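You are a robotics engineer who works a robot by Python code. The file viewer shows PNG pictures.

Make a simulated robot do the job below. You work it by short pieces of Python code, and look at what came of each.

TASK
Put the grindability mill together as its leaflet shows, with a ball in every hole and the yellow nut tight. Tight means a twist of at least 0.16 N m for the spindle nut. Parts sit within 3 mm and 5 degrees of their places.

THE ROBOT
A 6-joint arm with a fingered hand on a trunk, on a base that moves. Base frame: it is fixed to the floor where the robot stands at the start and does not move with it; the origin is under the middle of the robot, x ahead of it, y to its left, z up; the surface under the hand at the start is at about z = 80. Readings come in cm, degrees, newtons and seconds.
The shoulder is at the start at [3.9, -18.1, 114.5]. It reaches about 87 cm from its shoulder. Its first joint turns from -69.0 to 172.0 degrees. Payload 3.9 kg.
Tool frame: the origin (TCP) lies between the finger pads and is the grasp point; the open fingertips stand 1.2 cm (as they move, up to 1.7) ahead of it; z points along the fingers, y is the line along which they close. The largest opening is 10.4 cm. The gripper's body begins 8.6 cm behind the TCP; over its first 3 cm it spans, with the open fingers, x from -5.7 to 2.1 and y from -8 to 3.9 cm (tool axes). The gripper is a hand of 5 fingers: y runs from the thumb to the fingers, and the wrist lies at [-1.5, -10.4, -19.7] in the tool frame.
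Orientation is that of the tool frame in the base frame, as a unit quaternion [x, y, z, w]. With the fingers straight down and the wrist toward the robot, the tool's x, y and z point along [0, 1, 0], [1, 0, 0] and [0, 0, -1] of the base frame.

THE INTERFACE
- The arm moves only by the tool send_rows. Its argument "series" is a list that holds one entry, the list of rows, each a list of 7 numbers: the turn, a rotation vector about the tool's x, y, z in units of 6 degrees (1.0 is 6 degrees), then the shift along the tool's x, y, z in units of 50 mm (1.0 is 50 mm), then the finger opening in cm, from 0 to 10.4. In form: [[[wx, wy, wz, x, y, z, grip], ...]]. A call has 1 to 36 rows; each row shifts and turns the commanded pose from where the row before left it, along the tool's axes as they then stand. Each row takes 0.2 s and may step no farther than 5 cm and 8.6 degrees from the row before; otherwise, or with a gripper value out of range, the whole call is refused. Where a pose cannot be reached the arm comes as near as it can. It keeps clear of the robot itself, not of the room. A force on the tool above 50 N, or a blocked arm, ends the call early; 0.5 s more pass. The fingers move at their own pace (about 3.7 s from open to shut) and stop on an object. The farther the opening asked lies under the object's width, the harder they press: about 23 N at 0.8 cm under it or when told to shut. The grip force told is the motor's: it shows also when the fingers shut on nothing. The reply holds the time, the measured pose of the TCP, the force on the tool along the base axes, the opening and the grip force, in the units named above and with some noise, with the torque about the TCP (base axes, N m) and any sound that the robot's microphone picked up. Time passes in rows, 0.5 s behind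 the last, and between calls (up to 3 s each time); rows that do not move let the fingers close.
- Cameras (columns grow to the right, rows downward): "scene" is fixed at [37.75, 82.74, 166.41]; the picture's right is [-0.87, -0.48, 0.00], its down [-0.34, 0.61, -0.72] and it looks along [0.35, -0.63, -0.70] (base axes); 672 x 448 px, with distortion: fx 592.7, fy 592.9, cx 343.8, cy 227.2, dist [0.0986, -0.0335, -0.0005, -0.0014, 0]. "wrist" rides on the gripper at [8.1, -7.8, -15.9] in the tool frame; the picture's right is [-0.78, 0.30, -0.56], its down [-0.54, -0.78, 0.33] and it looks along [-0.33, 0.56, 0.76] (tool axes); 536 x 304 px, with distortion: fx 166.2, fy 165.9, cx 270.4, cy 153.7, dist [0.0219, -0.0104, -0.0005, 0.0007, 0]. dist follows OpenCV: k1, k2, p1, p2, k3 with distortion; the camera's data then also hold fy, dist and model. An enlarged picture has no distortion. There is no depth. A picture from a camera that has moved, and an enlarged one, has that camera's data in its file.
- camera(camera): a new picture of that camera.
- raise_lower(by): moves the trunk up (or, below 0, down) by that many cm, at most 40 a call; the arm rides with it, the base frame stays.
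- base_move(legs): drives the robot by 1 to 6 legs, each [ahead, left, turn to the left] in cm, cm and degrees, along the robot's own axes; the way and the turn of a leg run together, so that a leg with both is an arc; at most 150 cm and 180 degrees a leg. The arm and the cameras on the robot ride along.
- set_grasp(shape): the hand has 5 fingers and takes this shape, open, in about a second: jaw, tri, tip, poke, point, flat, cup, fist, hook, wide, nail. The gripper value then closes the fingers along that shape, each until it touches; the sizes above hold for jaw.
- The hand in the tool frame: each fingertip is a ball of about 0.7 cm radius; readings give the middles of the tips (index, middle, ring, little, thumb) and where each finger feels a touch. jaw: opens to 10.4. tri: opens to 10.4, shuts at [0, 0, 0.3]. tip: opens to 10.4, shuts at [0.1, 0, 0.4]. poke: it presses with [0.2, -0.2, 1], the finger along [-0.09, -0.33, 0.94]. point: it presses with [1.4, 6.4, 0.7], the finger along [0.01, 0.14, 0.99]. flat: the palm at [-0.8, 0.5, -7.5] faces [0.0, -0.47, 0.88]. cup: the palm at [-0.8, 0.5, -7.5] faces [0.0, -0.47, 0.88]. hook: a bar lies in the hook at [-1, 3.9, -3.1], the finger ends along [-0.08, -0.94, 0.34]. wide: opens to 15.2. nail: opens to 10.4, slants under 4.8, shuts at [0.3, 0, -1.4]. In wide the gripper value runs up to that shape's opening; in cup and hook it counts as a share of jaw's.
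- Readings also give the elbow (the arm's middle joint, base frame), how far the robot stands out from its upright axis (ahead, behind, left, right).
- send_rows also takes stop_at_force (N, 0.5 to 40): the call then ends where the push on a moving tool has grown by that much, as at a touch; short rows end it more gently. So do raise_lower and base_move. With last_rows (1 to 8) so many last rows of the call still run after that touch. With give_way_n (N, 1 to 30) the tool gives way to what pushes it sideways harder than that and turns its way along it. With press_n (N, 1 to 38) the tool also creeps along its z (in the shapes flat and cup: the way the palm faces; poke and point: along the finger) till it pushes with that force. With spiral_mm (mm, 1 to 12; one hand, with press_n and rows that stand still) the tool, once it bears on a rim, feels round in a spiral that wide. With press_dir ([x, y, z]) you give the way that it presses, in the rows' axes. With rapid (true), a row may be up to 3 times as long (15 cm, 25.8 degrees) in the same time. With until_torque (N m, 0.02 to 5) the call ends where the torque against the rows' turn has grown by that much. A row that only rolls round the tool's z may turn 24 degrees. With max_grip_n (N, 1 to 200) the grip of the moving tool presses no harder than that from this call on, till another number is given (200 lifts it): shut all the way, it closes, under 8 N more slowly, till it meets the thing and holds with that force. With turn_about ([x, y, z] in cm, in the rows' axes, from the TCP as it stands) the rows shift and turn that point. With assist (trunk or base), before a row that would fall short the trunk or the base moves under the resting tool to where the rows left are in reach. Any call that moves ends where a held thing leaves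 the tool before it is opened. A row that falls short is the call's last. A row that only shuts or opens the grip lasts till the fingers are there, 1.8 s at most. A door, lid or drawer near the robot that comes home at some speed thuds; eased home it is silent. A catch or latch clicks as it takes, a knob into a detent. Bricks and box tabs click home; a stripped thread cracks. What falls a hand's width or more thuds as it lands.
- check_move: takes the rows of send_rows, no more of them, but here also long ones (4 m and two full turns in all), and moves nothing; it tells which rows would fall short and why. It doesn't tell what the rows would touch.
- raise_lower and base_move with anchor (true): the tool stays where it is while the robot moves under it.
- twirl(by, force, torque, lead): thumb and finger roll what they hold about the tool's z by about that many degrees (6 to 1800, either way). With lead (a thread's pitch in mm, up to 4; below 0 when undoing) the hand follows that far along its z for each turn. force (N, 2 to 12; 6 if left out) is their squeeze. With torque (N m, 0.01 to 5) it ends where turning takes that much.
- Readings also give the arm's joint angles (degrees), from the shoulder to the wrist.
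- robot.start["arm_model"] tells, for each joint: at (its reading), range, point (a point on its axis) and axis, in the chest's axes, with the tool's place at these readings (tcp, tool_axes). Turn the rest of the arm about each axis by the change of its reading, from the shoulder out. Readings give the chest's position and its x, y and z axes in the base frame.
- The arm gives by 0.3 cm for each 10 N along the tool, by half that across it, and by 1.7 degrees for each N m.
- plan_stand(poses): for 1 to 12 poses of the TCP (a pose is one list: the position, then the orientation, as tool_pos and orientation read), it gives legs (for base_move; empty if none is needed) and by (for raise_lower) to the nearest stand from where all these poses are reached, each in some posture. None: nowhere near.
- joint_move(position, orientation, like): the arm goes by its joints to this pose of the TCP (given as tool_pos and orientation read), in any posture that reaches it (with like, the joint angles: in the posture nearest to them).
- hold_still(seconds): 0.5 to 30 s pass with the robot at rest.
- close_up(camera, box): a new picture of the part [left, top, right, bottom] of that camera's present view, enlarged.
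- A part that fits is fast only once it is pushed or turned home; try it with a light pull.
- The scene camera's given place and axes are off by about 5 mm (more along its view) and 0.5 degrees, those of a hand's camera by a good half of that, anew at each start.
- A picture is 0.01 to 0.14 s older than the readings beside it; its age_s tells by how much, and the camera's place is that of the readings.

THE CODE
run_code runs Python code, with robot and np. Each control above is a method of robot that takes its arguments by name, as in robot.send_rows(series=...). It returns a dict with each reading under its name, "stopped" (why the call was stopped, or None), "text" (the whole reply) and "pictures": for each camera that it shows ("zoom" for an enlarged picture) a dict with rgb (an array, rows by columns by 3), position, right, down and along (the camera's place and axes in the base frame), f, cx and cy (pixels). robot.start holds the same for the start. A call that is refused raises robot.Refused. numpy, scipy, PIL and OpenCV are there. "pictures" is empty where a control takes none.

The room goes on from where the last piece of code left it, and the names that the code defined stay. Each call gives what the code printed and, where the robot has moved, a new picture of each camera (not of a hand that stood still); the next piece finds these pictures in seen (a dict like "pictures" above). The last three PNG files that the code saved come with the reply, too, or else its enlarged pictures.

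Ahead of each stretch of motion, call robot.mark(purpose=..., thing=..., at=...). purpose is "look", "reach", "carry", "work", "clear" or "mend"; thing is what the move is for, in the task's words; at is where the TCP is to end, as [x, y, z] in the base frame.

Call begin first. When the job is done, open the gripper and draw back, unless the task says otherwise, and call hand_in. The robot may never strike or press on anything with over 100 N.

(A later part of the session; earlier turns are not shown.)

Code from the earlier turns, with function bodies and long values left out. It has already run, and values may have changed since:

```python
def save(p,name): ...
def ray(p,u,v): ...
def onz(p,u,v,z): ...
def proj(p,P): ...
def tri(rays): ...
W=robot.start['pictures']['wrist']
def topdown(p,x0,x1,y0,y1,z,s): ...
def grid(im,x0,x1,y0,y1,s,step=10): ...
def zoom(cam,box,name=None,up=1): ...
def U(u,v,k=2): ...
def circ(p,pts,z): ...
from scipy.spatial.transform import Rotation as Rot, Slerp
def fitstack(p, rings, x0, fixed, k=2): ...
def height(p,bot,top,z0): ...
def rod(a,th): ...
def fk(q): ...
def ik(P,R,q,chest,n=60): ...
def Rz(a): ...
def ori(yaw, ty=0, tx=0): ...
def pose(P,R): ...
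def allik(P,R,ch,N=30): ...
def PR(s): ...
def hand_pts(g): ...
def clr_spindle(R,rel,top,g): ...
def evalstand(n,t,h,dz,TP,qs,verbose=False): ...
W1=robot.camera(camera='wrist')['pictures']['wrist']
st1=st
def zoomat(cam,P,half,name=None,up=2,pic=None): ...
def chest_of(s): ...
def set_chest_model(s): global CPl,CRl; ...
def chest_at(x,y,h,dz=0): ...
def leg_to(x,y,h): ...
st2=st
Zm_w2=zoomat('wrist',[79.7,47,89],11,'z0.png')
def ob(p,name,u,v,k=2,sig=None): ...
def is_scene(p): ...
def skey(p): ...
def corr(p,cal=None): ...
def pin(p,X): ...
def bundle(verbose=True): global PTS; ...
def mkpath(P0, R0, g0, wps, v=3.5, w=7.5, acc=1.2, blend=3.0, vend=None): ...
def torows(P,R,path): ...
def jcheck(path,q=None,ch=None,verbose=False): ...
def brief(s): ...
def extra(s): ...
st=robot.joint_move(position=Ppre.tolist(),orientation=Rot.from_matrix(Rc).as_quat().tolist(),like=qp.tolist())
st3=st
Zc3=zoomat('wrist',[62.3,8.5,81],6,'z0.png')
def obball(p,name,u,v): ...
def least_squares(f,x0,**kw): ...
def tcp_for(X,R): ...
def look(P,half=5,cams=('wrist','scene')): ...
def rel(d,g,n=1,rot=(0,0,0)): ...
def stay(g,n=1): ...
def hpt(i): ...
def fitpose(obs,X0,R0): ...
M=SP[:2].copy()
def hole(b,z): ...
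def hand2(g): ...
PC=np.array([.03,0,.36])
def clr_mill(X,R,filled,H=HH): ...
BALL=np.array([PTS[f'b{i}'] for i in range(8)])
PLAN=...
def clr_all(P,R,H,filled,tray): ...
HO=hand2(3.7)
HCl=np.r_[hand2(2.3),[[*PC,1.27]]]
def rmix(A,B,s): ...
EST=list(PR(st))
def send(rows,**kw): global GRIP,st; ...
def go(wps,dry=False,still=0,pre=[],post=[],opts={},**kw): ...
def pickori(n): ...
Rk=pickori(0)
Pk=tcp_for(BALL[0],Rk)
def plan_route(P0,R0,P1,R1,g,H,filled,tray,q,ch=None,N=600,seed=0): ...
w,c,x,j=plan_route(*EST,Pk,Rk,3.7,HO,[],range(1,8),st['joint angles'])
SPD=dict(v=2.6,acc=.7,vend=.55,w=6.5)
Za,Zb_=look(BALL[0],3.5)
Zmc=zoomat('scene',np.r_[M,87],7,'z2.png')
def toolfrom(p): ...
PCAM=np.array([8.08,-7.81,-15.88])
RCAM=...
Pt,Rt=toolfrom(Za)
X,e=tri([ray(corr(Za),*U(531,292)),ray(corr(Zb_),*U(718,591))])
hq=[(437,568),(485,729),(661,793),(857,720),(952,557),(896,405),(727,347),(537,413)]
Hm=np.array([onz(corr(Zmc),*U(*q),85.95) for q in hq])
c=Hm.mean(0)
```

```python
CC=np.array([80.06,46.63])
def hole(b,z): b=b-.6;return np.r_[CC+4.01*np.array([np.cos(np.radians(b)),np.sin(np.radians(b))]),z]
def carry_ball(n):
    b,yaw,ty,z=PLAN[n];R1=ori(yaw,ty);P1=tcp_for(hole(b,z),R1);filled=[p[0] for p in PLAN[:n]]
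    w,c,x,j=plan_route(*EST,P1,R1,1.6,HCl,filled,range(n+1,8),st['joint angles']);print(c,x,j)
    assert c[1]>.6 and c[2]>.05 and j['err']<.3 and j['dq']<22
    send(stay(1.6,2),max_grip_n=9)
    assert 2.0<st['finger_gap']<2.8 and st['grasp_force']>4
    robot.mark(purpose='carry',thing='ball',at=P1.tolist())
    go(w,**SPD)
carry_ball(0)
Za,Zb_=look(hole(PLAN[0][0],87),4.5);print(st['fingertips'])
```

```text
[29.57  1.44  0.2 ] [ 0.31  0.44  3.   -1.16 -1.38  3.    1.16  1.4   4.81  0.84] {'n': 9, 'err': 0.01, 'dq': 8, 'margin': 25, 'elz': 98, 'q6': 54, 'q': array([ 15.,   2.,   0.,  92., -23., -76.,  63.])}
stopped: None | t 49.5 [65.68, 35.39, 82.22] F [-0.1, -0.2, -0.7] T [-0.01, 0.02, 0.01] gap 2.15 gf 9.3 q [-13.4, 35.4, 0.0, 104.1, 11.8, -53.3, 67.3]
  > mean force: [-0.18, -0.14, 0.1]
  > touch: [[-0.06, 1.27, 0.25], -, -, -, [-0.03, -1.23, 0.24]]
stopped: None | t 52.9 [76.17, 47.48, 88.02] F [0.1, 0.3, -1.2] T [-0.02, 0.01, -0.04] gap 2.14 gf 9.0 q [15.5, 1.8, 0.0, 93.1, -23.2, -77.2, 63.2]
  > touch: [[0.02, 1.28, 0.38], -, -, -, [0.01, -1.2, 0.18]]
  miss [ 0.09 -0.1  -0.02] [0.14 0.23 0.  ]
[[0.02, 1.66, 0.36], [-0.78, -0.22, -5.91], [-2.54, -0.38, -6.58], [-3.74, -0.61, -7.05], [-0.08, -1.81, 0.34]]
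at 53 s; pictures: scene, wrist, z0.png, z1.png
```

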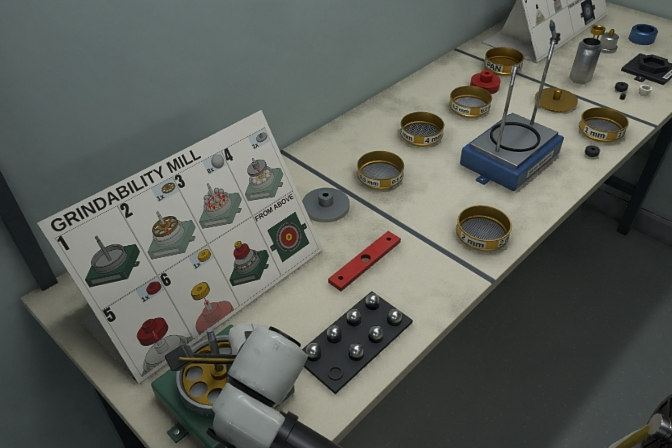

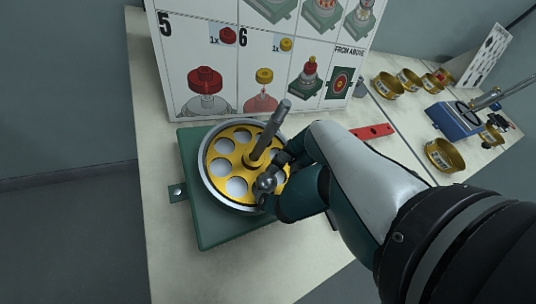

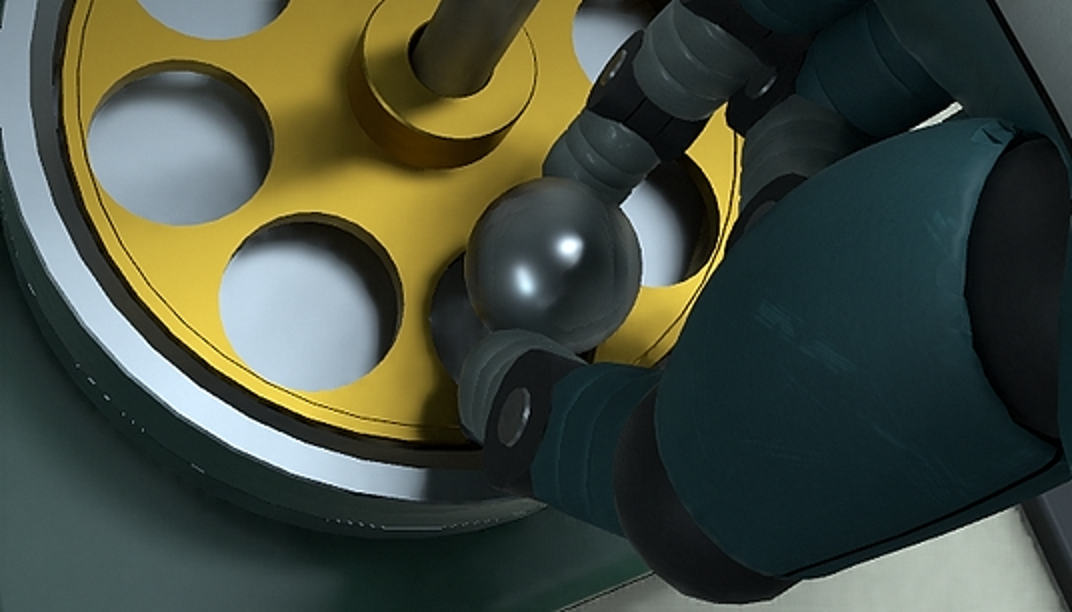

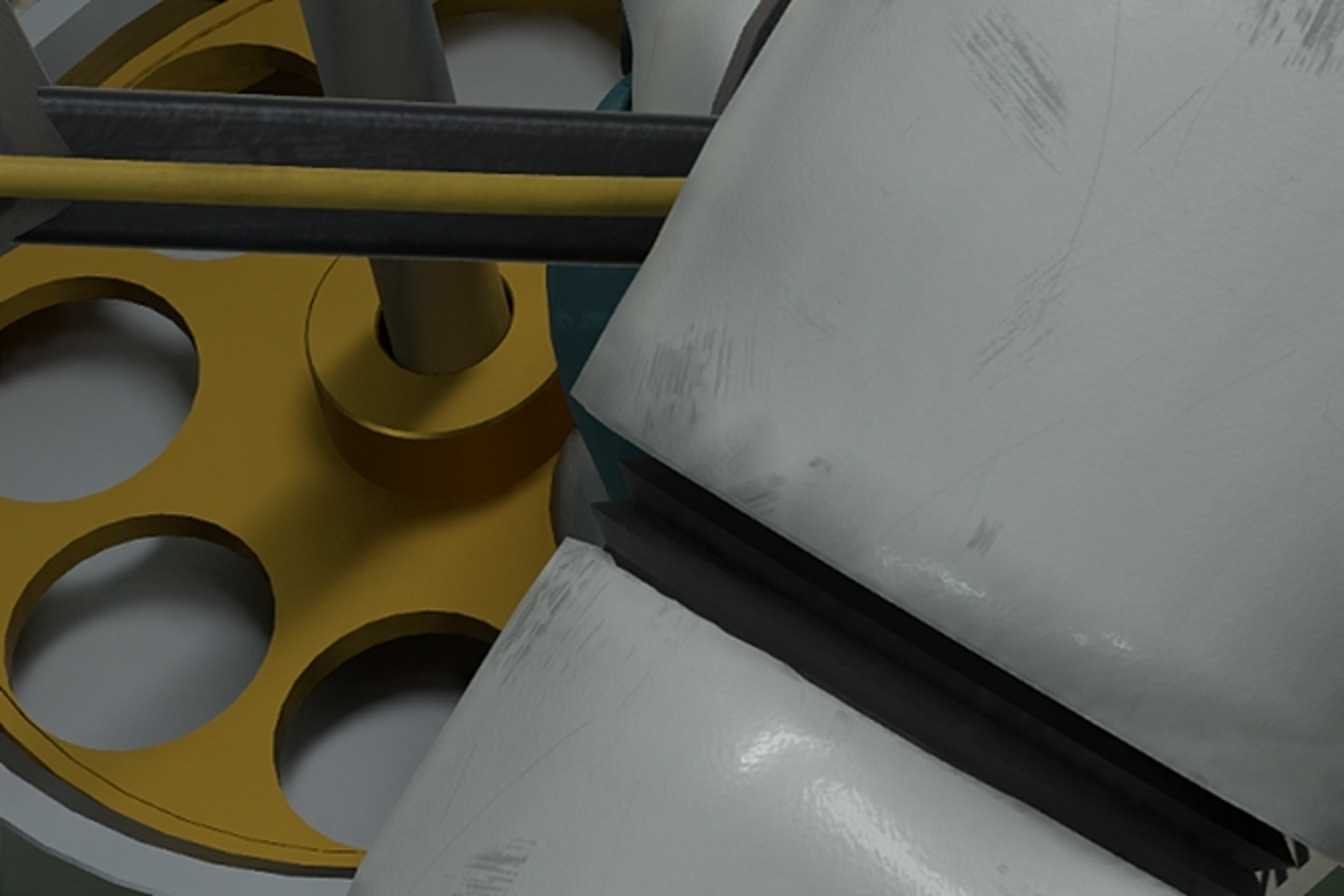

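```python
Pt,Rt=toolfrom(Za);print(onz(corr(Za),*U(553,268),87.75),hole(PLAN[0][0],87.7),onz(corr(Za),*U(311,302),85.95),hole(120.8,85.95))
Zfar=zoom('wrist',[440,50,536,160],'z2.png',2)
def release_and_next(n):
    robot.mark(purpose='clear',thing='ball',at=EST[0].tolist())
    Rk=pickori(n+1);Pk=tcp_for(BALL[n+1],Rk)
    w,c,x,j=plan_route(*EST,Pk,Rk,3.6,HO2,[p[0] for p in PLAN[:n+1]],range(n+2,8),st['joint angles']);print(c,x,j)
    assert c[1]>.6 and c[2]>.0 and j['err']<.3 and j['dq']<22
    send(stay(3.2))
    robot.mark(purpose='reach',thing='ball',at=Pk.tolist())
    go(w,**SPD)
HO2=hand2(3.5)
release_and_next(0)
Za=zoomat('wrist',BALL[1],3.5,'z0.png',1);Zmc=zoomat('scene',np.r_[M,87],7,'z1.png',1)
print(proj(corr(Za),EST[0]+EST[1]@PC))
```

```text
[76.27 47.37 87.75] [76.18 47.65 87.7 ] [77.9  50.05 85.95] [78.04 50.1  85.95]
[34.89  1.69  0.53] [-1.   -1.5   3.    0.32  0.44  3.    0.32  0.44  4.2   0.44] {'n': 10, 'err': 0.02, 'dq': 7, 'margin': 26, 'elz': 98, 'q6': 54, 'q': array([-15.,  40.,   0., 101.,   9., -54.,  74.])}
stopped: None | t 54.2 [76.17, 47.5, 88.06] F [0.0, -0.7, 0.1] T [0.03, -0.01, -0.01] gap 3.07 gf 0.0 q [15.5, 1.8, 0.0, 93.1, -23.2, -77.3, 63.1]
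  > mean force: [0.08, -0.13, -0.48]
  > touch: [-, -, -, -, [-0.6, -2.53, 1.06]]
stopped: None | t 58.0 [64.59, 30.63, 82.39] F [0.7, -0.2, 0.3] T [0.05, -0.05, 0.0] gap 3.44 gf 0.0 q [-15.3, 40.1, 0.0, 102.2, 8.9, -54.6, 74.2]
  miss [0.06 0.07 0.07] [0.05 0.11 0.09]
[[260.02 146.8 ]]
at 58 s; pictures: scene, wrist, z2.png, z0.png, z1.png
```

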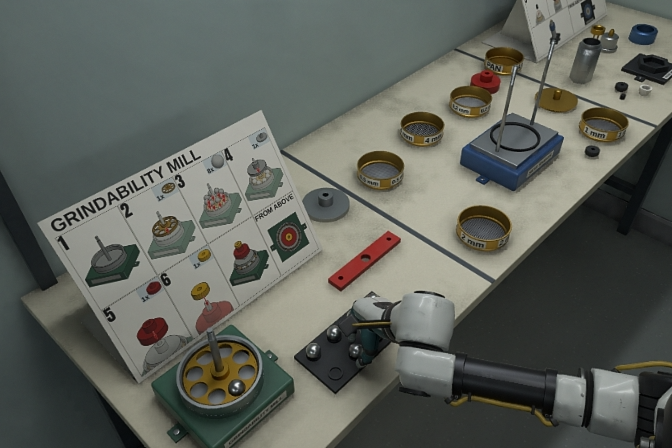

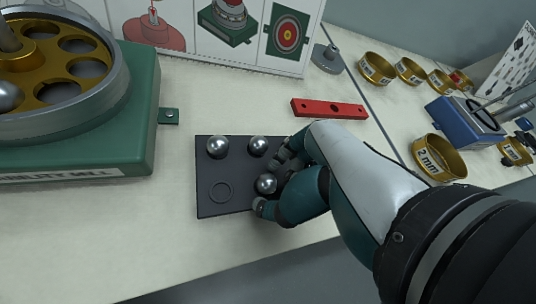

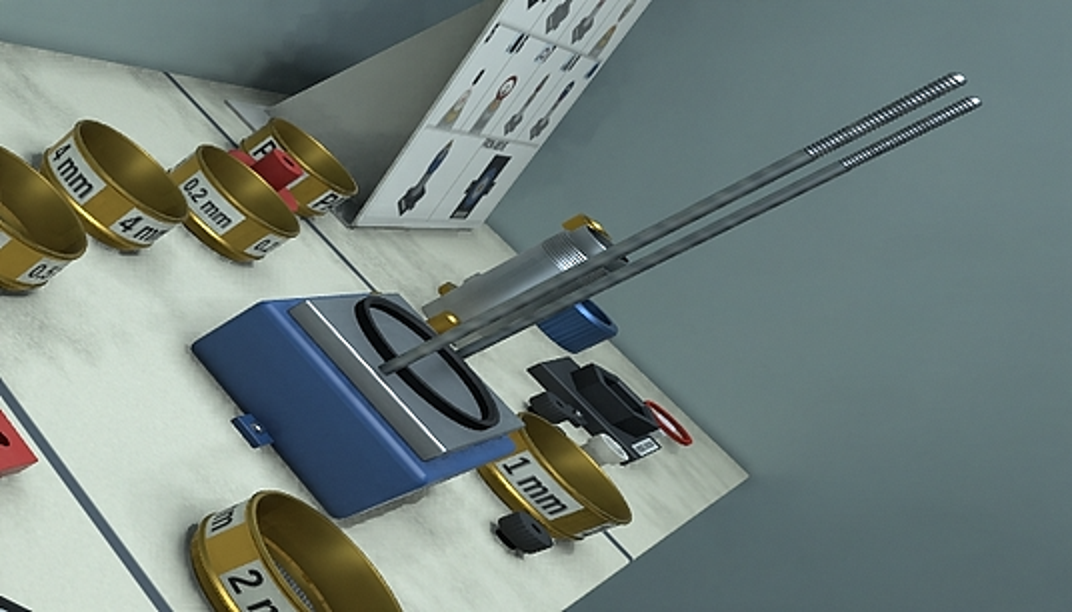

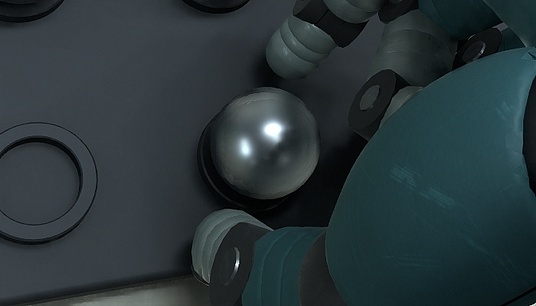

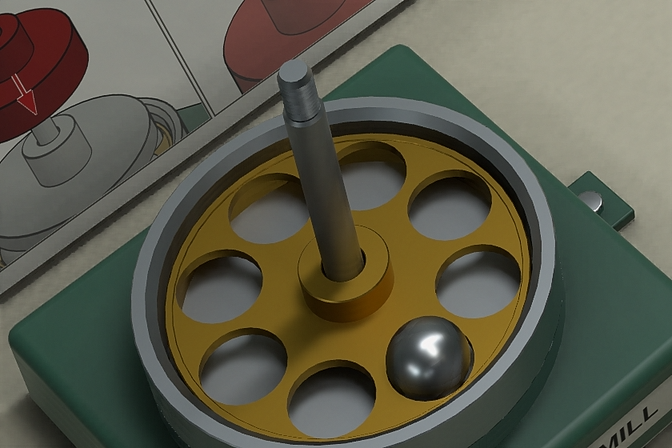

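```python
PC=np.array([-.04,.04,.34])
PLAN=[(b,y,t,z+.1) for b,y,t,z in PLAN]
def cycle(n):
    carry_ball(n);zoomat('wrist',hole(PLAN[n][0],87),6,'z2.png',1)
    assert st['stopped'] is None and st['grasp_force']>4 and st['finger_gap']>2
    release_and_next(n)
    Za=zoomat('wrist',BALL[n+1],3.5,'z0.png',1);zoomat('scene',np.r_[M,87],7,'z1.png',1);print(proj(corr(Za),EST[0]+EST[1]@PC))
cycle(1)
```

```text
[32.33  2.1   0.35] [ 0.33  0.43  3.   -1.18 -1.36  3.    1.41  1.69  4.85  0.72] {'n': 10, 'err': 0.01, 'dq': 5, 'margin': 35, 'elz': 98, 'q6': 55, 'q': array([ 14.,  12.,   0.,  95.,  -5., -72.,  50.])}
stopped: None | t 59.7 [64.6, 30.63, 82.36] F [-0.1, -0.4, -0.1] T [0.0, 0.04, -0.01] gap 2.16 gf 8.7 q [-15.3, 40.1, 0.0, 102.1, 8.9, -54.6, 74.1]
  > mean force: [-0.06, -0.01, -0.22]
  > touch: [[-0.05, 1.25, 0.32], -, -, -, [-0.05, -1.45, 0.19]]
stopped: None | t 63.5 [76.67, 44.49, 88.01] F [-0.6, -0.5, -1.0] T [0.0, 0.01, 0.01] gap 2.08 gf 9.3 q [13.6, 11.8, 0.0, 95.7, -5.4, -72.8, 50.4]
  > touch: [[-0.03, 1.21, 0.37], -, -, -, [-0.03, -1.39, 0.25]]
  miss [ 0.14 -0.11  0.02] [ 0.03 -0.07 -0.13]
[38.1   2.94  0.48] [-0.99 -1.5   3.    0.33  0.43  3.   -2.2  -2.96  3.09  0.74] {'n': 11, 'err': 0.01, 'dq': 10, 'margin': 36, 'elz': 98, 'q6': 30, 'q': array([-21.,  59.,   0.,  94.,  49., -31.,  34.])}
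stopped: None | t 64.8 [76.67, 44.48, 88.03] F [0.8, 0.1, 0.6] T [-0.03, 0.02, -0.01] gap 3.23 gf 0.1 q [13.7, 11.8, 0.0, 95.7, -5.4, -72.8, 50.4]
  > mean force: [-0.09, -0.21, -0.19]
stopped: None | t 68.1 [63.16, 25.72, 82.27] F [-0.4, -0.2, 0.0] T [0.01, 0.01, 0.02] gap 3.45 gf 0.1 q [-23.2, 59.7, 0.0, 95.2, 46.8, -30.2, 37.3]
  miss [-0.11 -0.04 -0.05] [ 0.02 -0.24 -0.25]
[[260.86 149.41]]
at 68 s; pictures: scene, wrist, z2.png, z0.png, z1.png
```

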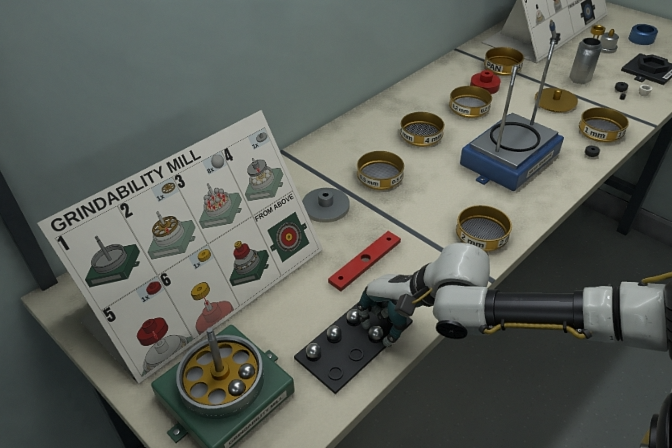

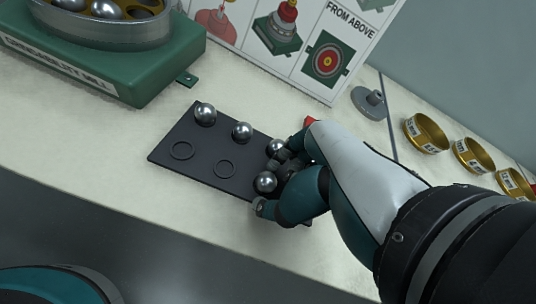

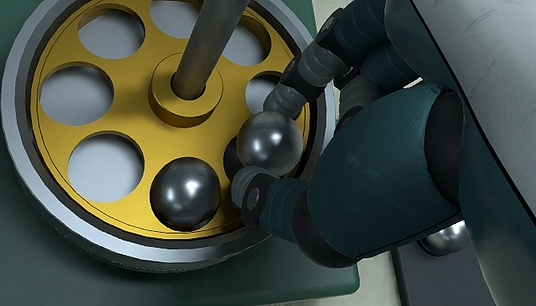

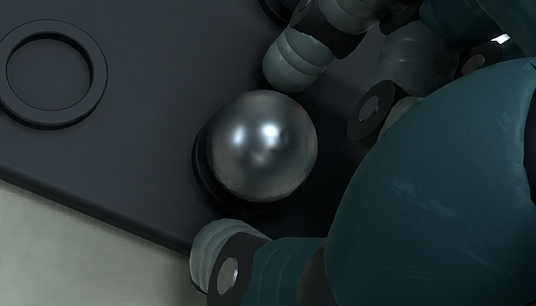

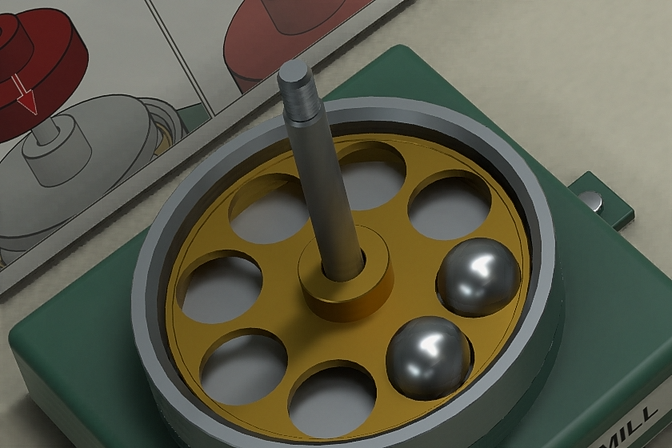

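```python
cycle(2)
```

```text
[38.17  2.07  0.24] [ 0.36  0.4   3.   -1.21 -1.33  3.    2.28  2.7   4.85  0.81] {'n': 11, 'err': 0.01, 'dq': 8, 'margin': 42, 'elz': 102, 'q6': 31, 'q': array([ 21.,  24.,   0.,  85.,  33., -69.,   6.])}
stopped: None | t 69.8 [63.16, 25.72, 82.27] F [-0.3, 0.3, -1.0] T [-0.02, 0.0, -0.02] gap 2.31 gf 8.6 q [-23.2, 59.7, 0.0, 95.2, 46.7, -30.3, 37.5]
  > mean force: [0.43, -0.13, 0.13]
  > touch: [[0.13, 1.33, 0.28], -, -, -, [0.06, -1.28, 0.26]]
stopped: None | t 73.2 [79.01, 42.76, 87.77] F [-0.8, -0.4, -0.5] T [-0.02, 0.02, -0.01] gap 2.16 gf 9.2 q [20.5, 24.6, 0.0, 86.4, 32.5, -69.0, 6.4]
  > touch: [[0.0, 1.28, 0.38], -, -, -, [0.1, -1.32, 0.33]]
  miss [ 0.01  0.04 -0.12] [ 0.1   0.1  -0.15]
[43.99  2.89  0.54] [-1.06 -1.45  3.    0.34  0.42  3.   -1.93 -2.32  3.38  0.66] {'n': 12, 'err': 0.01, 'dq': 10, 'margin': 44, 'elz': 102, 'q6': 55, 'q': array([  4.,  59.,   0.,  63.,  98., -62., -52.])}
stopped: None | t 74.5 [79.01, 42.75, 87.82] F [0.6, 0.2, 1.1] T [0.0, -0.03, 0.03] gap 3.08 gf 0.0 q [20.5, 24.7, 0.0, 86.5, 32.5, -69.0, 6.5]
  > mean force: [0.1, 0.12, -0.06]
stopped: None | t 79.0 [62.15, 20.77, 82.37] F [0.3, -0.3, 0.3] T [0.02, 0.02, 0.0] gap 3.51 gf 0.1 q [2.9, 59.3, 0.0, 64.2, 97.6, -61.8, -51.3]
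  miss [ 0.14 -0.07  0.05] [ 0.03 -0.03  0.4 ]
[[262.95 146.6 ]]
at 79 s; pictures: scene, wrist, z2.png, z0.png, z1.png
```

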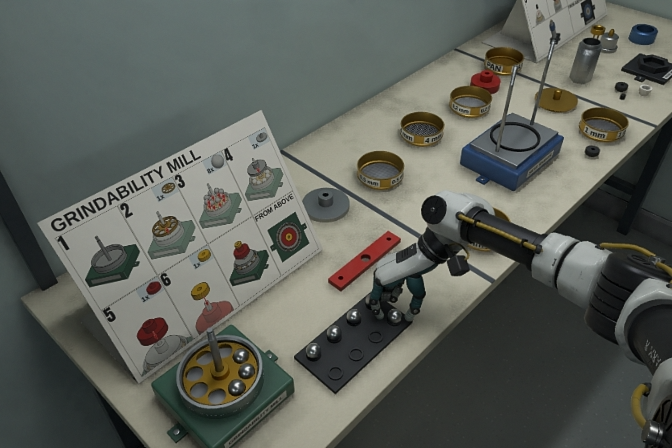

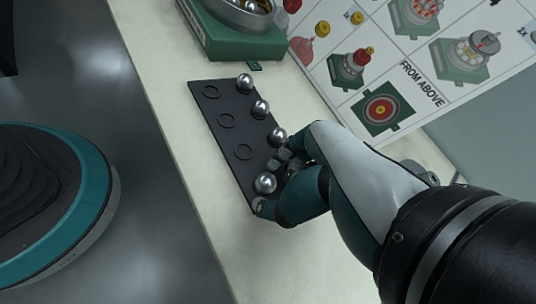

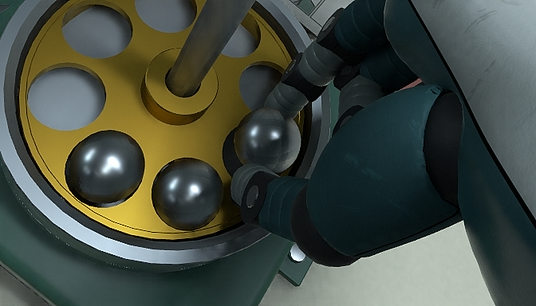

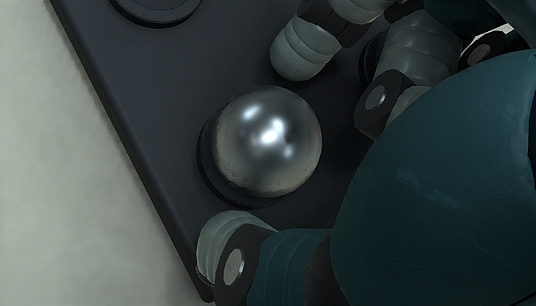

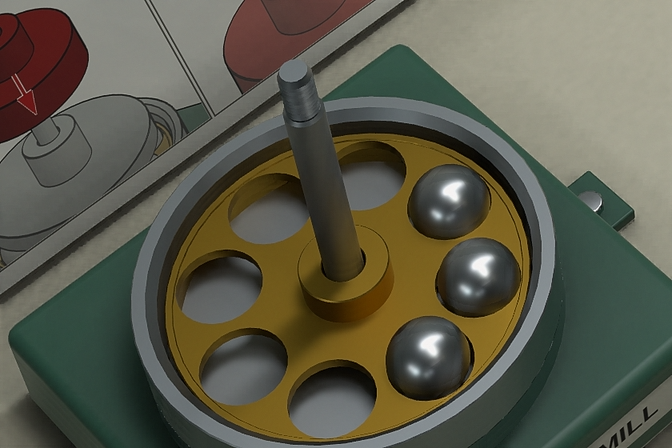

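```python
cycle(3)
```

```text
[46.82  2.05  0.31] [ 0.33  0.43  3.   -1.16 -1.38  3.    0.83  0.76  4.41  0.61] {'n': 13, 'err': 0.01, 'dq': 7, 'margin': 30, 'elz': 108, 'q6': 62, 'q': array([ 47.,  24.,   0.,  47.,  52., -81., -49.])}
stopped: None | t 80.7 [62.17, 20.78, 82.36] F [1.4, 0.0, -1.4] T [-0.01, 0.0, 0.0] gap 2.1 gf 9.5 q [2.9, 59.3, 0.0, 64.2, 97.6, -61.8, -51.2]
  > mean force: [0.0, 0.01, 0.11]
  > touch: [[0.09, 1.17, 0.39], -, -, -, [0.07, -1.45, 0.26]]
stopped: None | t 84.6 [82.14, 43.15, 88.12] F [0.4, -0.6, -0.3] T [0.01, -0.04, -0.01] gap 2.08 gf 8.5 q [45.3, 24.3, 0.0, 50.5, 52.3, -81.7, -47.6]
  > touch: [[0.07, 1.18, 0.36], -, -, -, [0.15, -1.36, 0.32]]
  miss [0.07 0.04 0.08] [-0.14 -0.04  0.28]
[27.55  2.62  0.53] [-1.36 -1.17  3.    0.46  0.28  3.   -1.04 -1.26  3.84  0.51] {'n': 9, 'err': 0.01, 'dq': 7, 'margin': 30, 'elz': 106, 'q6': 69, 'q': array([ 16.,  41.,   0.,  71.,  73., -69., -37.])}
stopped: None | t 86.5 [82.07, 43.0, 87.98] F [-0.4, 0.2, 0.2] T [0.0, 0.0, 0.01] gap 3.15 gf 0.0 q [45.0, 24.4, 0.0, 50.8, 52.4, -81.6, -47.5]
  > mean force: [0.14, -0.2, -0.32]
stopped: None | t 90.0 [70.9, 34.12, 82.29] F [0.5, 0.4, 0.2] T [-0.02, -0.01, 0.01] gap 3.51 gf 0.1 q [16.0, 41.4, 0.0, 72.5, 72.0, -69.2, -36.3]
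  miss [-0.05  0.1  -0.03] [-0.02  0.11 -0.01]
[[258.93 146.89]]
at 90 s; pictures: scene, wrist, z2.png, z0.png, z1.png
```

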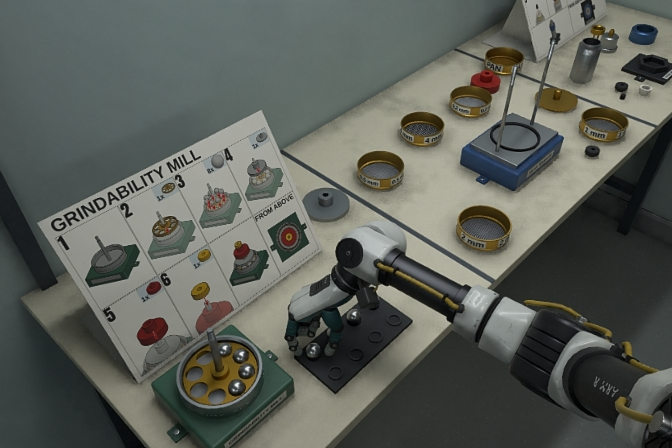

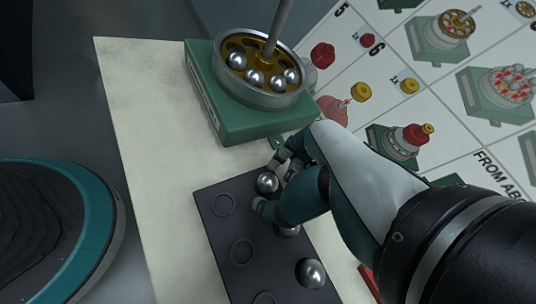

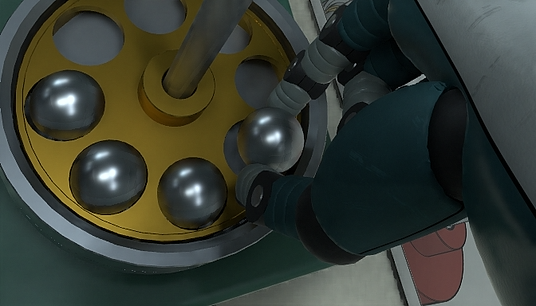

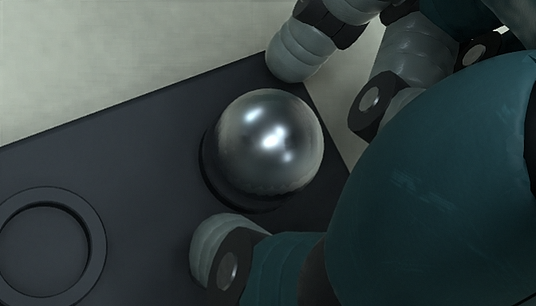

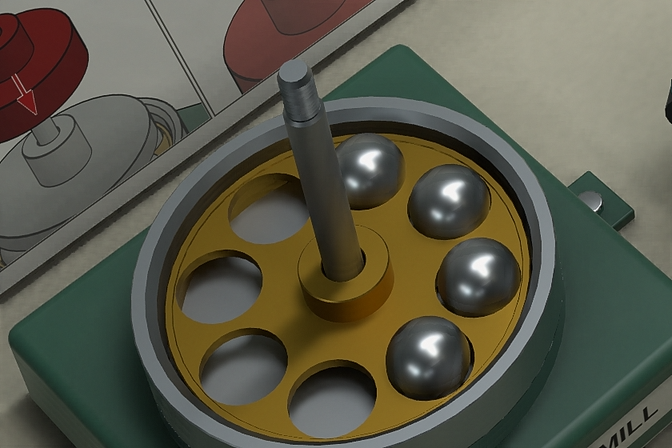

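```python
cycle(4)
```

```text
[31.4   1.1   0.33] [ 0.43  0.33  3.   -1.28 -1.27  3.    1.29  0.57  5.79  0.91] {'n': 9, 'err': 0.02, 'dq': 6, 'margin': 38, 'elz': 106, 'q6': 70, 'q': array([ 39.,  22.,   0.,  60.,  45., -73., -23.])}
stopped: None | t 91.7 [70.9, 34.14, 82.26] F [0.3, 1.3, -0.5] T [-0.01, -0.01, 0.02] gap 2.05 gf 8.7 q [16.0, 41.4, 0.0, 72.5, 72.0, -69.2, -36.3]
  > mean force: [0.16, 0.23, -0.26]
  > touch: [[0.0, 1.16, 0.46], -, -, -, [-0.03, -1.2, 0.18]]
stopped: None | t 94.8 [83.89, 45.59, 88.07] F [0.6, -0.3, -1.0] T [-0.06, -0.04, 0.0] gap 1.94 gf 8.9 q [38.7, 21.5, 0.0, 61.8, 44.8, -73.0, -22.2]
  > touch: [[-0.04, 1.11, 0.37], -, -, -, [0.04, -1.43, 0.25]]
  miss [-0.03  0.04 -0.02] [-0.08  0.09 -0.19]
Traceback (most recent call last):
  File "code58", line 1, in <module>
    cycle(4)
    ~~~~~^^^
  File "code55", line 5, in cycle
    assert st['stopped'] is None and st['grasp_force']>4 and st['finger_gap']>2
           ^^^^^^^^^^^^^^^^^^^^^^^^^^^^^^^^^^^^^^^^^^^^^^^^^^^^^^^^^^^^^^^^^^^^
AssertionError
at 95 s; pictures: scene, wrist, z2.png
```

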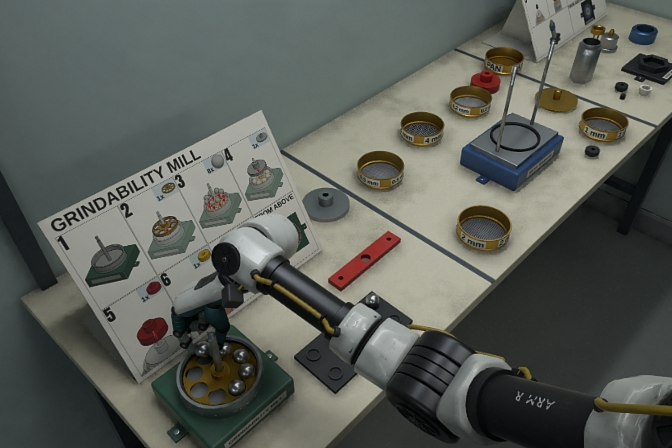

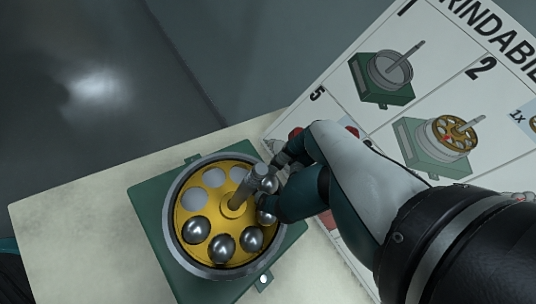

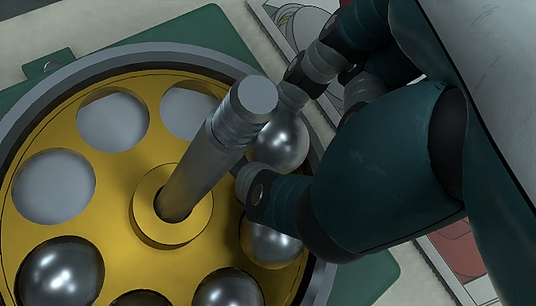

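```python
def carry_ball(n):
    b,yaw,ty,z=PLAN[n];R1=ori(yaw,ty);P1=tcp_for(hole(b,z),R1);filled=[p[0] for p in PLAN[:n]]
    w,c,x,j=plan_route(*EST,P1,R1,1.6,HCl,filled,range(n+1,8),st['joint angles']);print(c,x,j)
    assert c[1]>.6 and c[2]>.05 and j['err']<.3 and j['dq']<22
    send(stay(1.6,2),max_grip_n=9)
    assert 1.8<st['finger_gap']<2.8 and st['grasp_force']>4
    robot.mark(purpose='carry',thing='ball',at=P1.tolist())
    go(w,**SPD)
def after(n):
    Za=zoomat('wrist',BALL[n+1],3.5,'z0.png',1);zoomat('scene',np.r_[M,87],7,'z1.png',1);print(proj(corr(Za),EST[0]+EST[1]@PC))
release_and_next(4);after(4)
```

```text
[36.48  1.11  0.54] [-1.06 -1.45  3.    0.34  0.42  3.   -1.26 -1.76  3.55  0.58] {'n': 11, 'err': 0.01, 'dq': 7, 'margin': 39, 'elz': 104, 'q6': 51, 'q': array([ -1.,  41.,   0.,  91.,  39., -51., -15.])}
stopped: None | t 96.3 [83.89, 45.62, 88.11] F [-0.1, -0.3, 0.7] T [-0.03, -0.03, -0.01] gap 3.4 gf 0.0 q [38.7, 21.5, 0.0, 61.9, 44.8, -73.1, -22.1]
  > mean force: [-0.13, -0.04, 0.0]
  > touch: [[-0.08, 2.62, 1.19], -, -, -, -]
stopped: None | t 99.5 [69.64, 29.29, 82.34] F [0.1, -0.1, -0.4] T [-0.01, 0.02, 0.02] gap 3.53 gf 0.2 q [-1.0, 41.7, 0.0, 91.8, 38.6, -51.4, -14.7]
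  miss [ 0.03 -0.01  0.04] [ 0.28 -0.12  0.1 ]
[[261.52 147.28]]
at 100 s; pictures: scene, wrist, z0.png, z1.png
```

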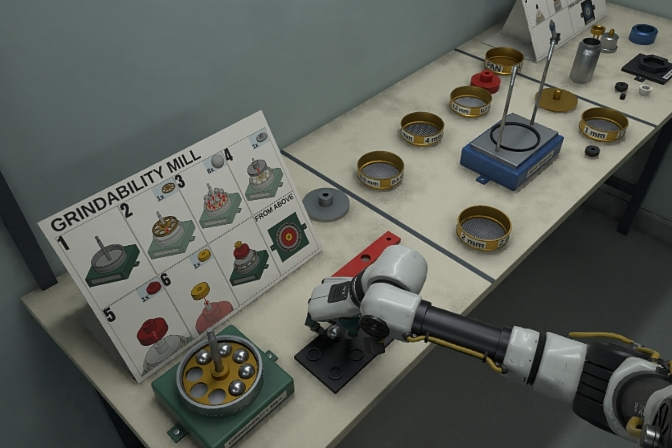

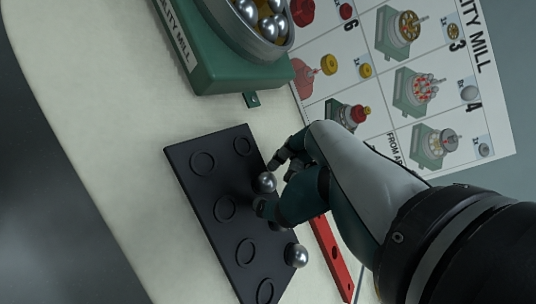

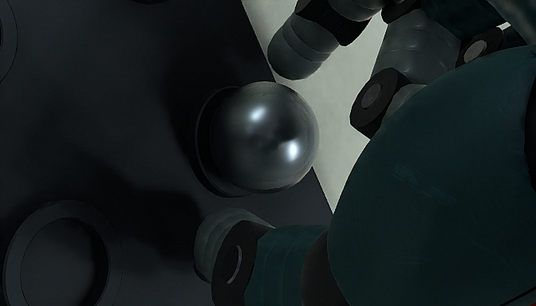

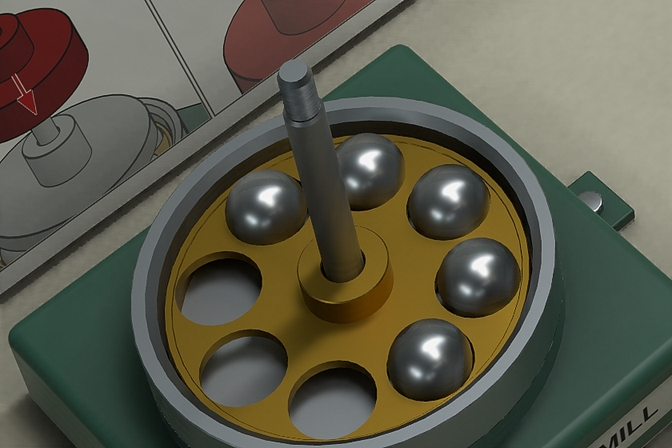

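```python
carry_ball(5)
Za,Zb_=look(np.r_[M,89],8)
```

```text
[41.05  1.27  0.35] [-0.06  0.54  3.   -2.01  0.16  3.35 -2.13  6.28  6.26  1.02] {'n': 11, 'err': 0.01, 'dq': 11, 'margin': 18, 'elz': 97, 'q6': 52, 'q': array([ 17.,  -4.,   0.,  90., -22., -64., -19.])}
stopped: None | t 101.0 [69.67, 29.32, 82.34] F [0.7, -0.7, -1.0] T [0.02, -0.01, 0.02] gap 2.15 gf 9.1 q [-1.0, 41.7, 0.0, 91.8, 38.5, -51.4, -14.7]
  > mean force: [0.61, -0.15, 0.25]
  > touch: [[0.01, 1.22, 0.34], -, -, -, [-0.01, -1.42, 0.27]]
stopped: None | t 104.6 [78.12, 50.29, 88.01] F [-0.4, 0.1, -1.7] T [0.0, 0.01, 0.01] gap 2.06 gf 8.1 q [17.0, -4.4, 0.0, 90.2, -22.8, -63.9, -19.4]
  > touch: [[0.07, 1.19, 0.39], -, -, -, [0.0, -1.42, 0.36]]
  miss [0.17 0.01 0.04] [-0.29  0.12  0.02]
at 105 s; pictures: scene, wrist, z0.png, z1.png
```

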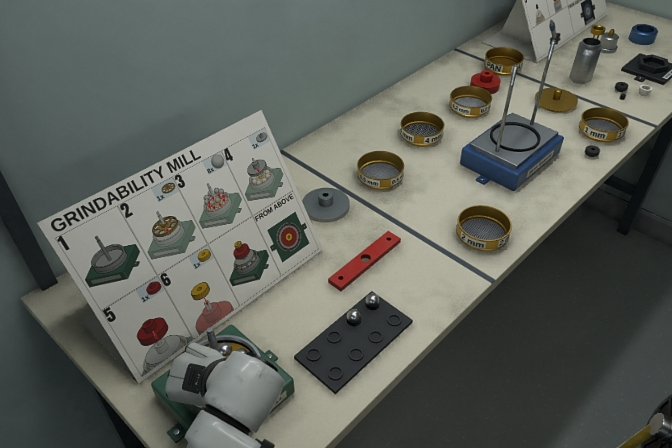

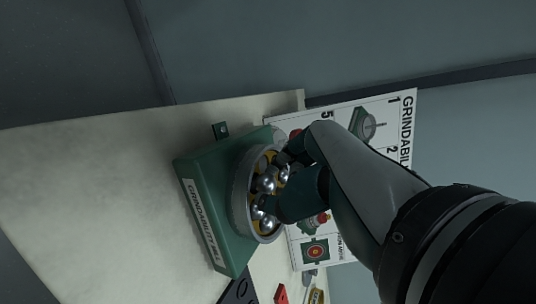

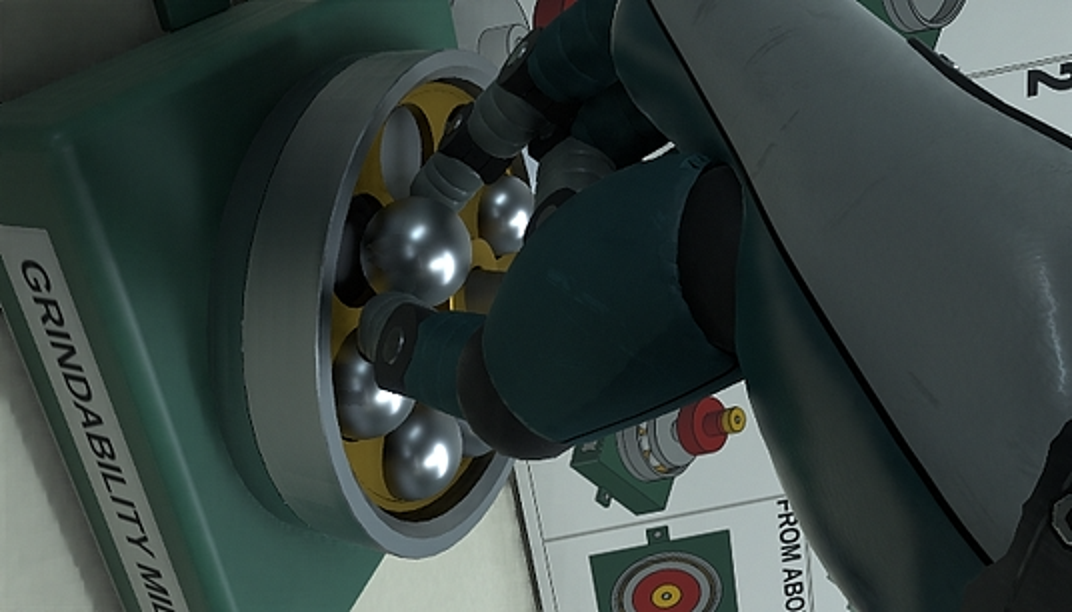

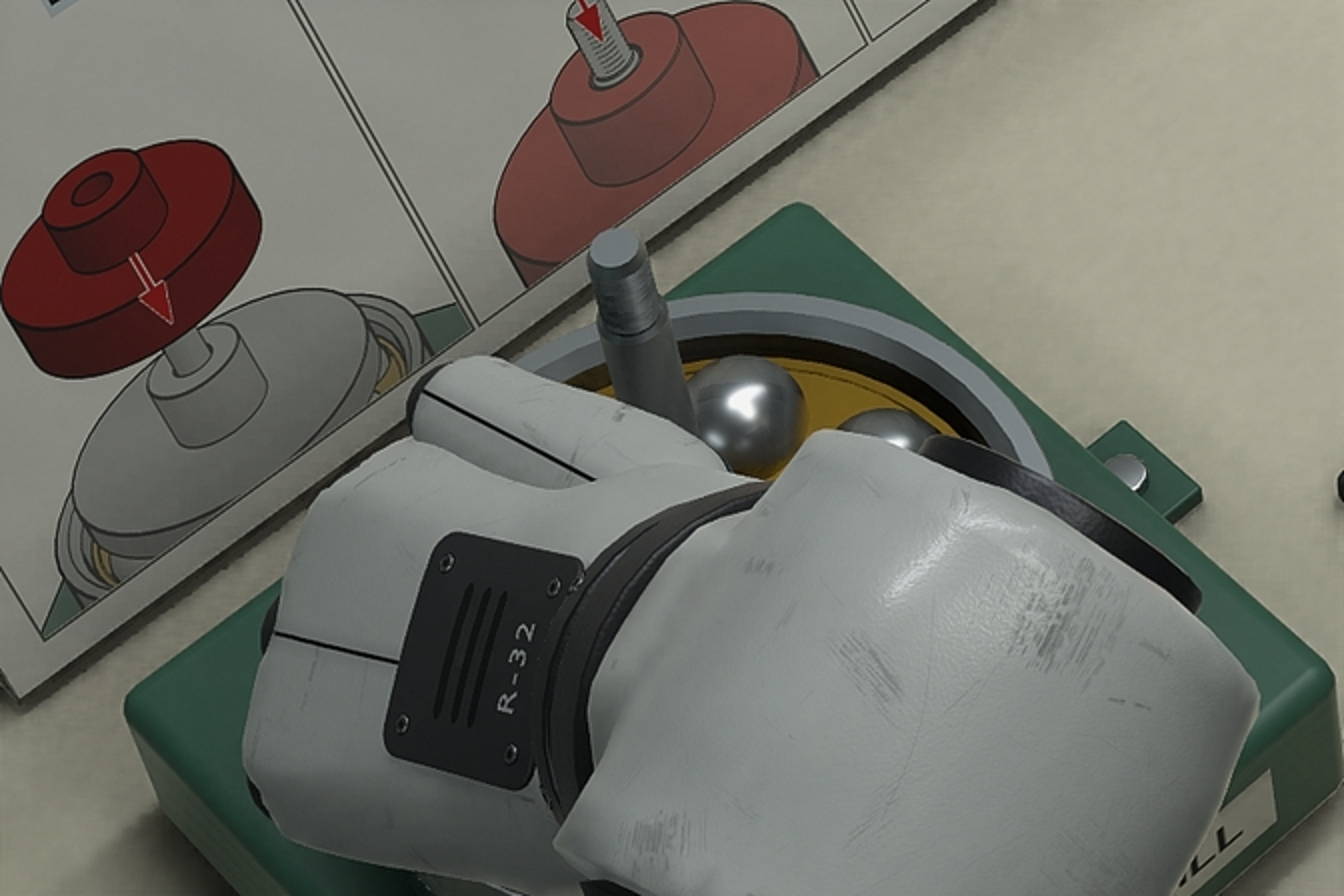

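```python
release_and_next(5);after(5)
```

```text
[46.94  1.35  0.47] [-1.76  0.25  3.    0.12  0.53  3.   -0.12 10.67  5.69  0.21] {'n': 13, 'err': 0.01, 'dq': 5, 'margin': 18, 'elz': 97, 'q6': 56, 'q': array([  2.,  30.,   0.,  85.,  -7., -56.,  13.])}
stopped: None | t 105.9 [78.1, 50.31, 88.05] F [-0.4, 0.8, 0.7] T [-0.02, 0.0, 0.0] gap 3.22 gf 0.2 q [16.9, -4.4, 0.0, 90.3, -22.8, -63.9, -19.5]
  > mean force: [0.0, 0.19, -0.21]
stopped: None | t 109.6 [68.28, 24.56, 82.24] F [-0.3, -0.3, 0.0] T [0.01, -0.01, 0.02] gap 3.47 gf 0.0 q [1.3, 29.6, 0.0, 86.3, -8.0, -57.1, 13.5]
  miss [-0.1  -0.04 -0.01] [ 0.09 -0.26 -0.01]
[[260.9  149.18]]
at 110 s; pictures: scene, wrist, z0.png, z1.png
```

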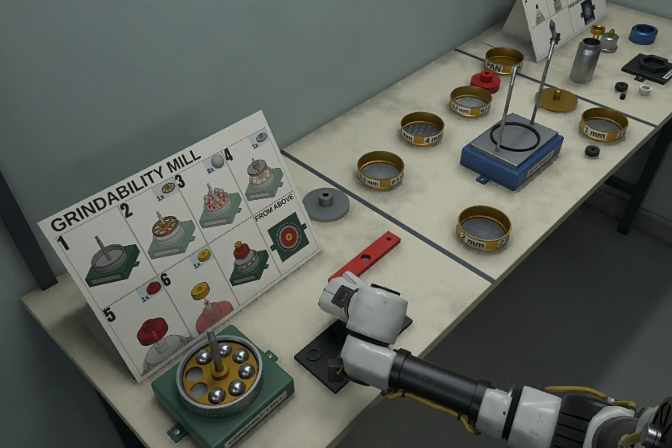

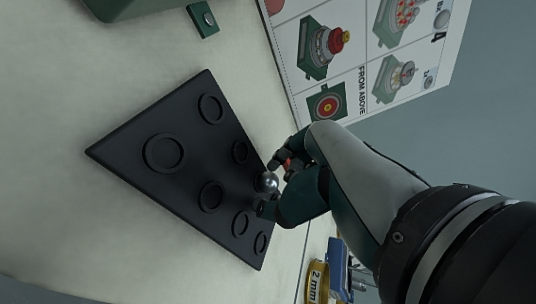

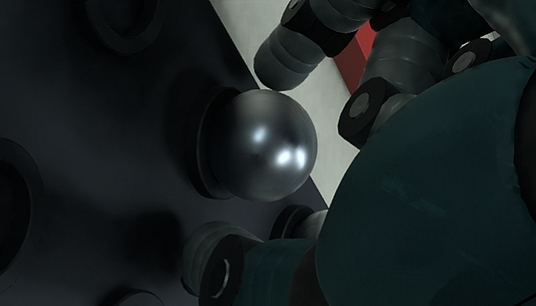

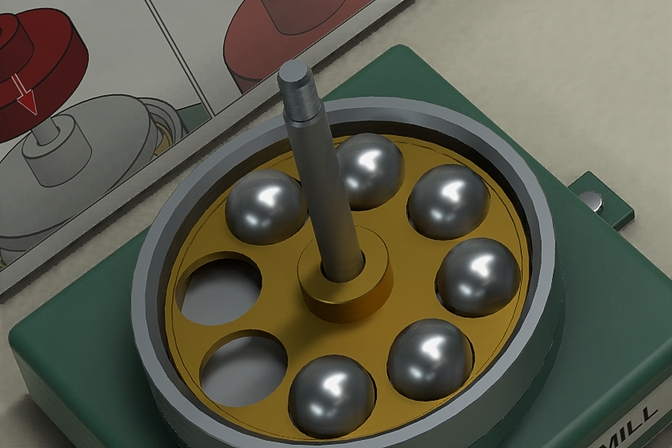

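```python
def carry_ball(n,shift=None):
    b,yaw,ty,z=PLAN[n];R1=ori(yaw,ty);P1=tcp_for(hole(b,z),R1);filled=[p[0] for p in PLAN[:n]]
    w,c,x,j=plan_route(*EST,P1,R1,1.6,HCl,filled,range(n+1,8),st['joint angles']);print(c,x,j)
    assert c[1]>.6 and c[2]>.05 and j['err']<.3 and j['dq']<22
    rows=torows(*EST,mkpath(*EST,1.6,w,**SPD));t=robot.check_move(series=[rows])['text'];assert t.startswith('every row'),t
    send((rel(shift,3.0) if shift is not None else [])+stay(1.6,2),max_grip_n=9)
    assert 1.8<st['finger_gap']<2.8 and st['grasp_force']>4
    robot.mark(purpose='carry',thing='ball',at=P1.tolist())
    go(w,**SPD)
carry_ball(6,.12*seen['wrist']['right']);zoomat('wrist',hole(PLAN[6][0],87),6,'z2.png',1)
assert st['stopped'] is None and st['grasp_force']>4 and st['finger_gap']>1.8 and np.linalg.norm(PR(st)[0]+PR(st)[1]@PC-hole(PLAN[6][0],PLAN[6][3]))<.35
release_and_next(6);after(6)
```

```text
[54.23  1.39  0.35] [ 0.13  0.52  3.   -1.14  1.36  3.   -1.35 14.24  6.69  0.42] {'n': 14, 'err': 0.02, 'dq': 12, 'margin': 11, 'elz': 98, 'q6': 58, 'q': array([ 36.,  -8.,   0.,  56., -50., -74.,  30.])}
Traceback (most recent call last):
  File "code62", line 10, in <module>
    carry_ball(6,.12*seen['wrist']['right']);zoomat('wrist',hole(PLAN[6][0],87),6,'z2.png',1)
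    ~~~~~~~~~~^^^^^^^^^^^^^^^^^^^^^^^^^^^^^^
  File "code62", line 5, in carry_ball
    rows=torows(*EST,mkpath(*EST,1.6,w,**SPD));t=robot.check_move(series=[rows])['text'];assert t.startswith('every row'),t
                                                                                                ~~~~~~~~~~~~^^^^^^^^^^^^^
AssertionError: would fall short: row 13, 14 (row 13: the arm would meet the robot's body; short by 1.6 cm and 1.0 degrees; another posture of the arm reaches the last pose; with assist the robot looks for a place from which the rows are in reach)
fingertips at the last pose, as now bent (base frame): [[83.2, 49.5, 87.5], [81.4, 52.3, 92.4], [80.7, 51.6, 94.0], [80.4, 51.0, 95.0], [78.7, 51.7, 87.6]]
at 110 s; pictures: scene, wrist
```

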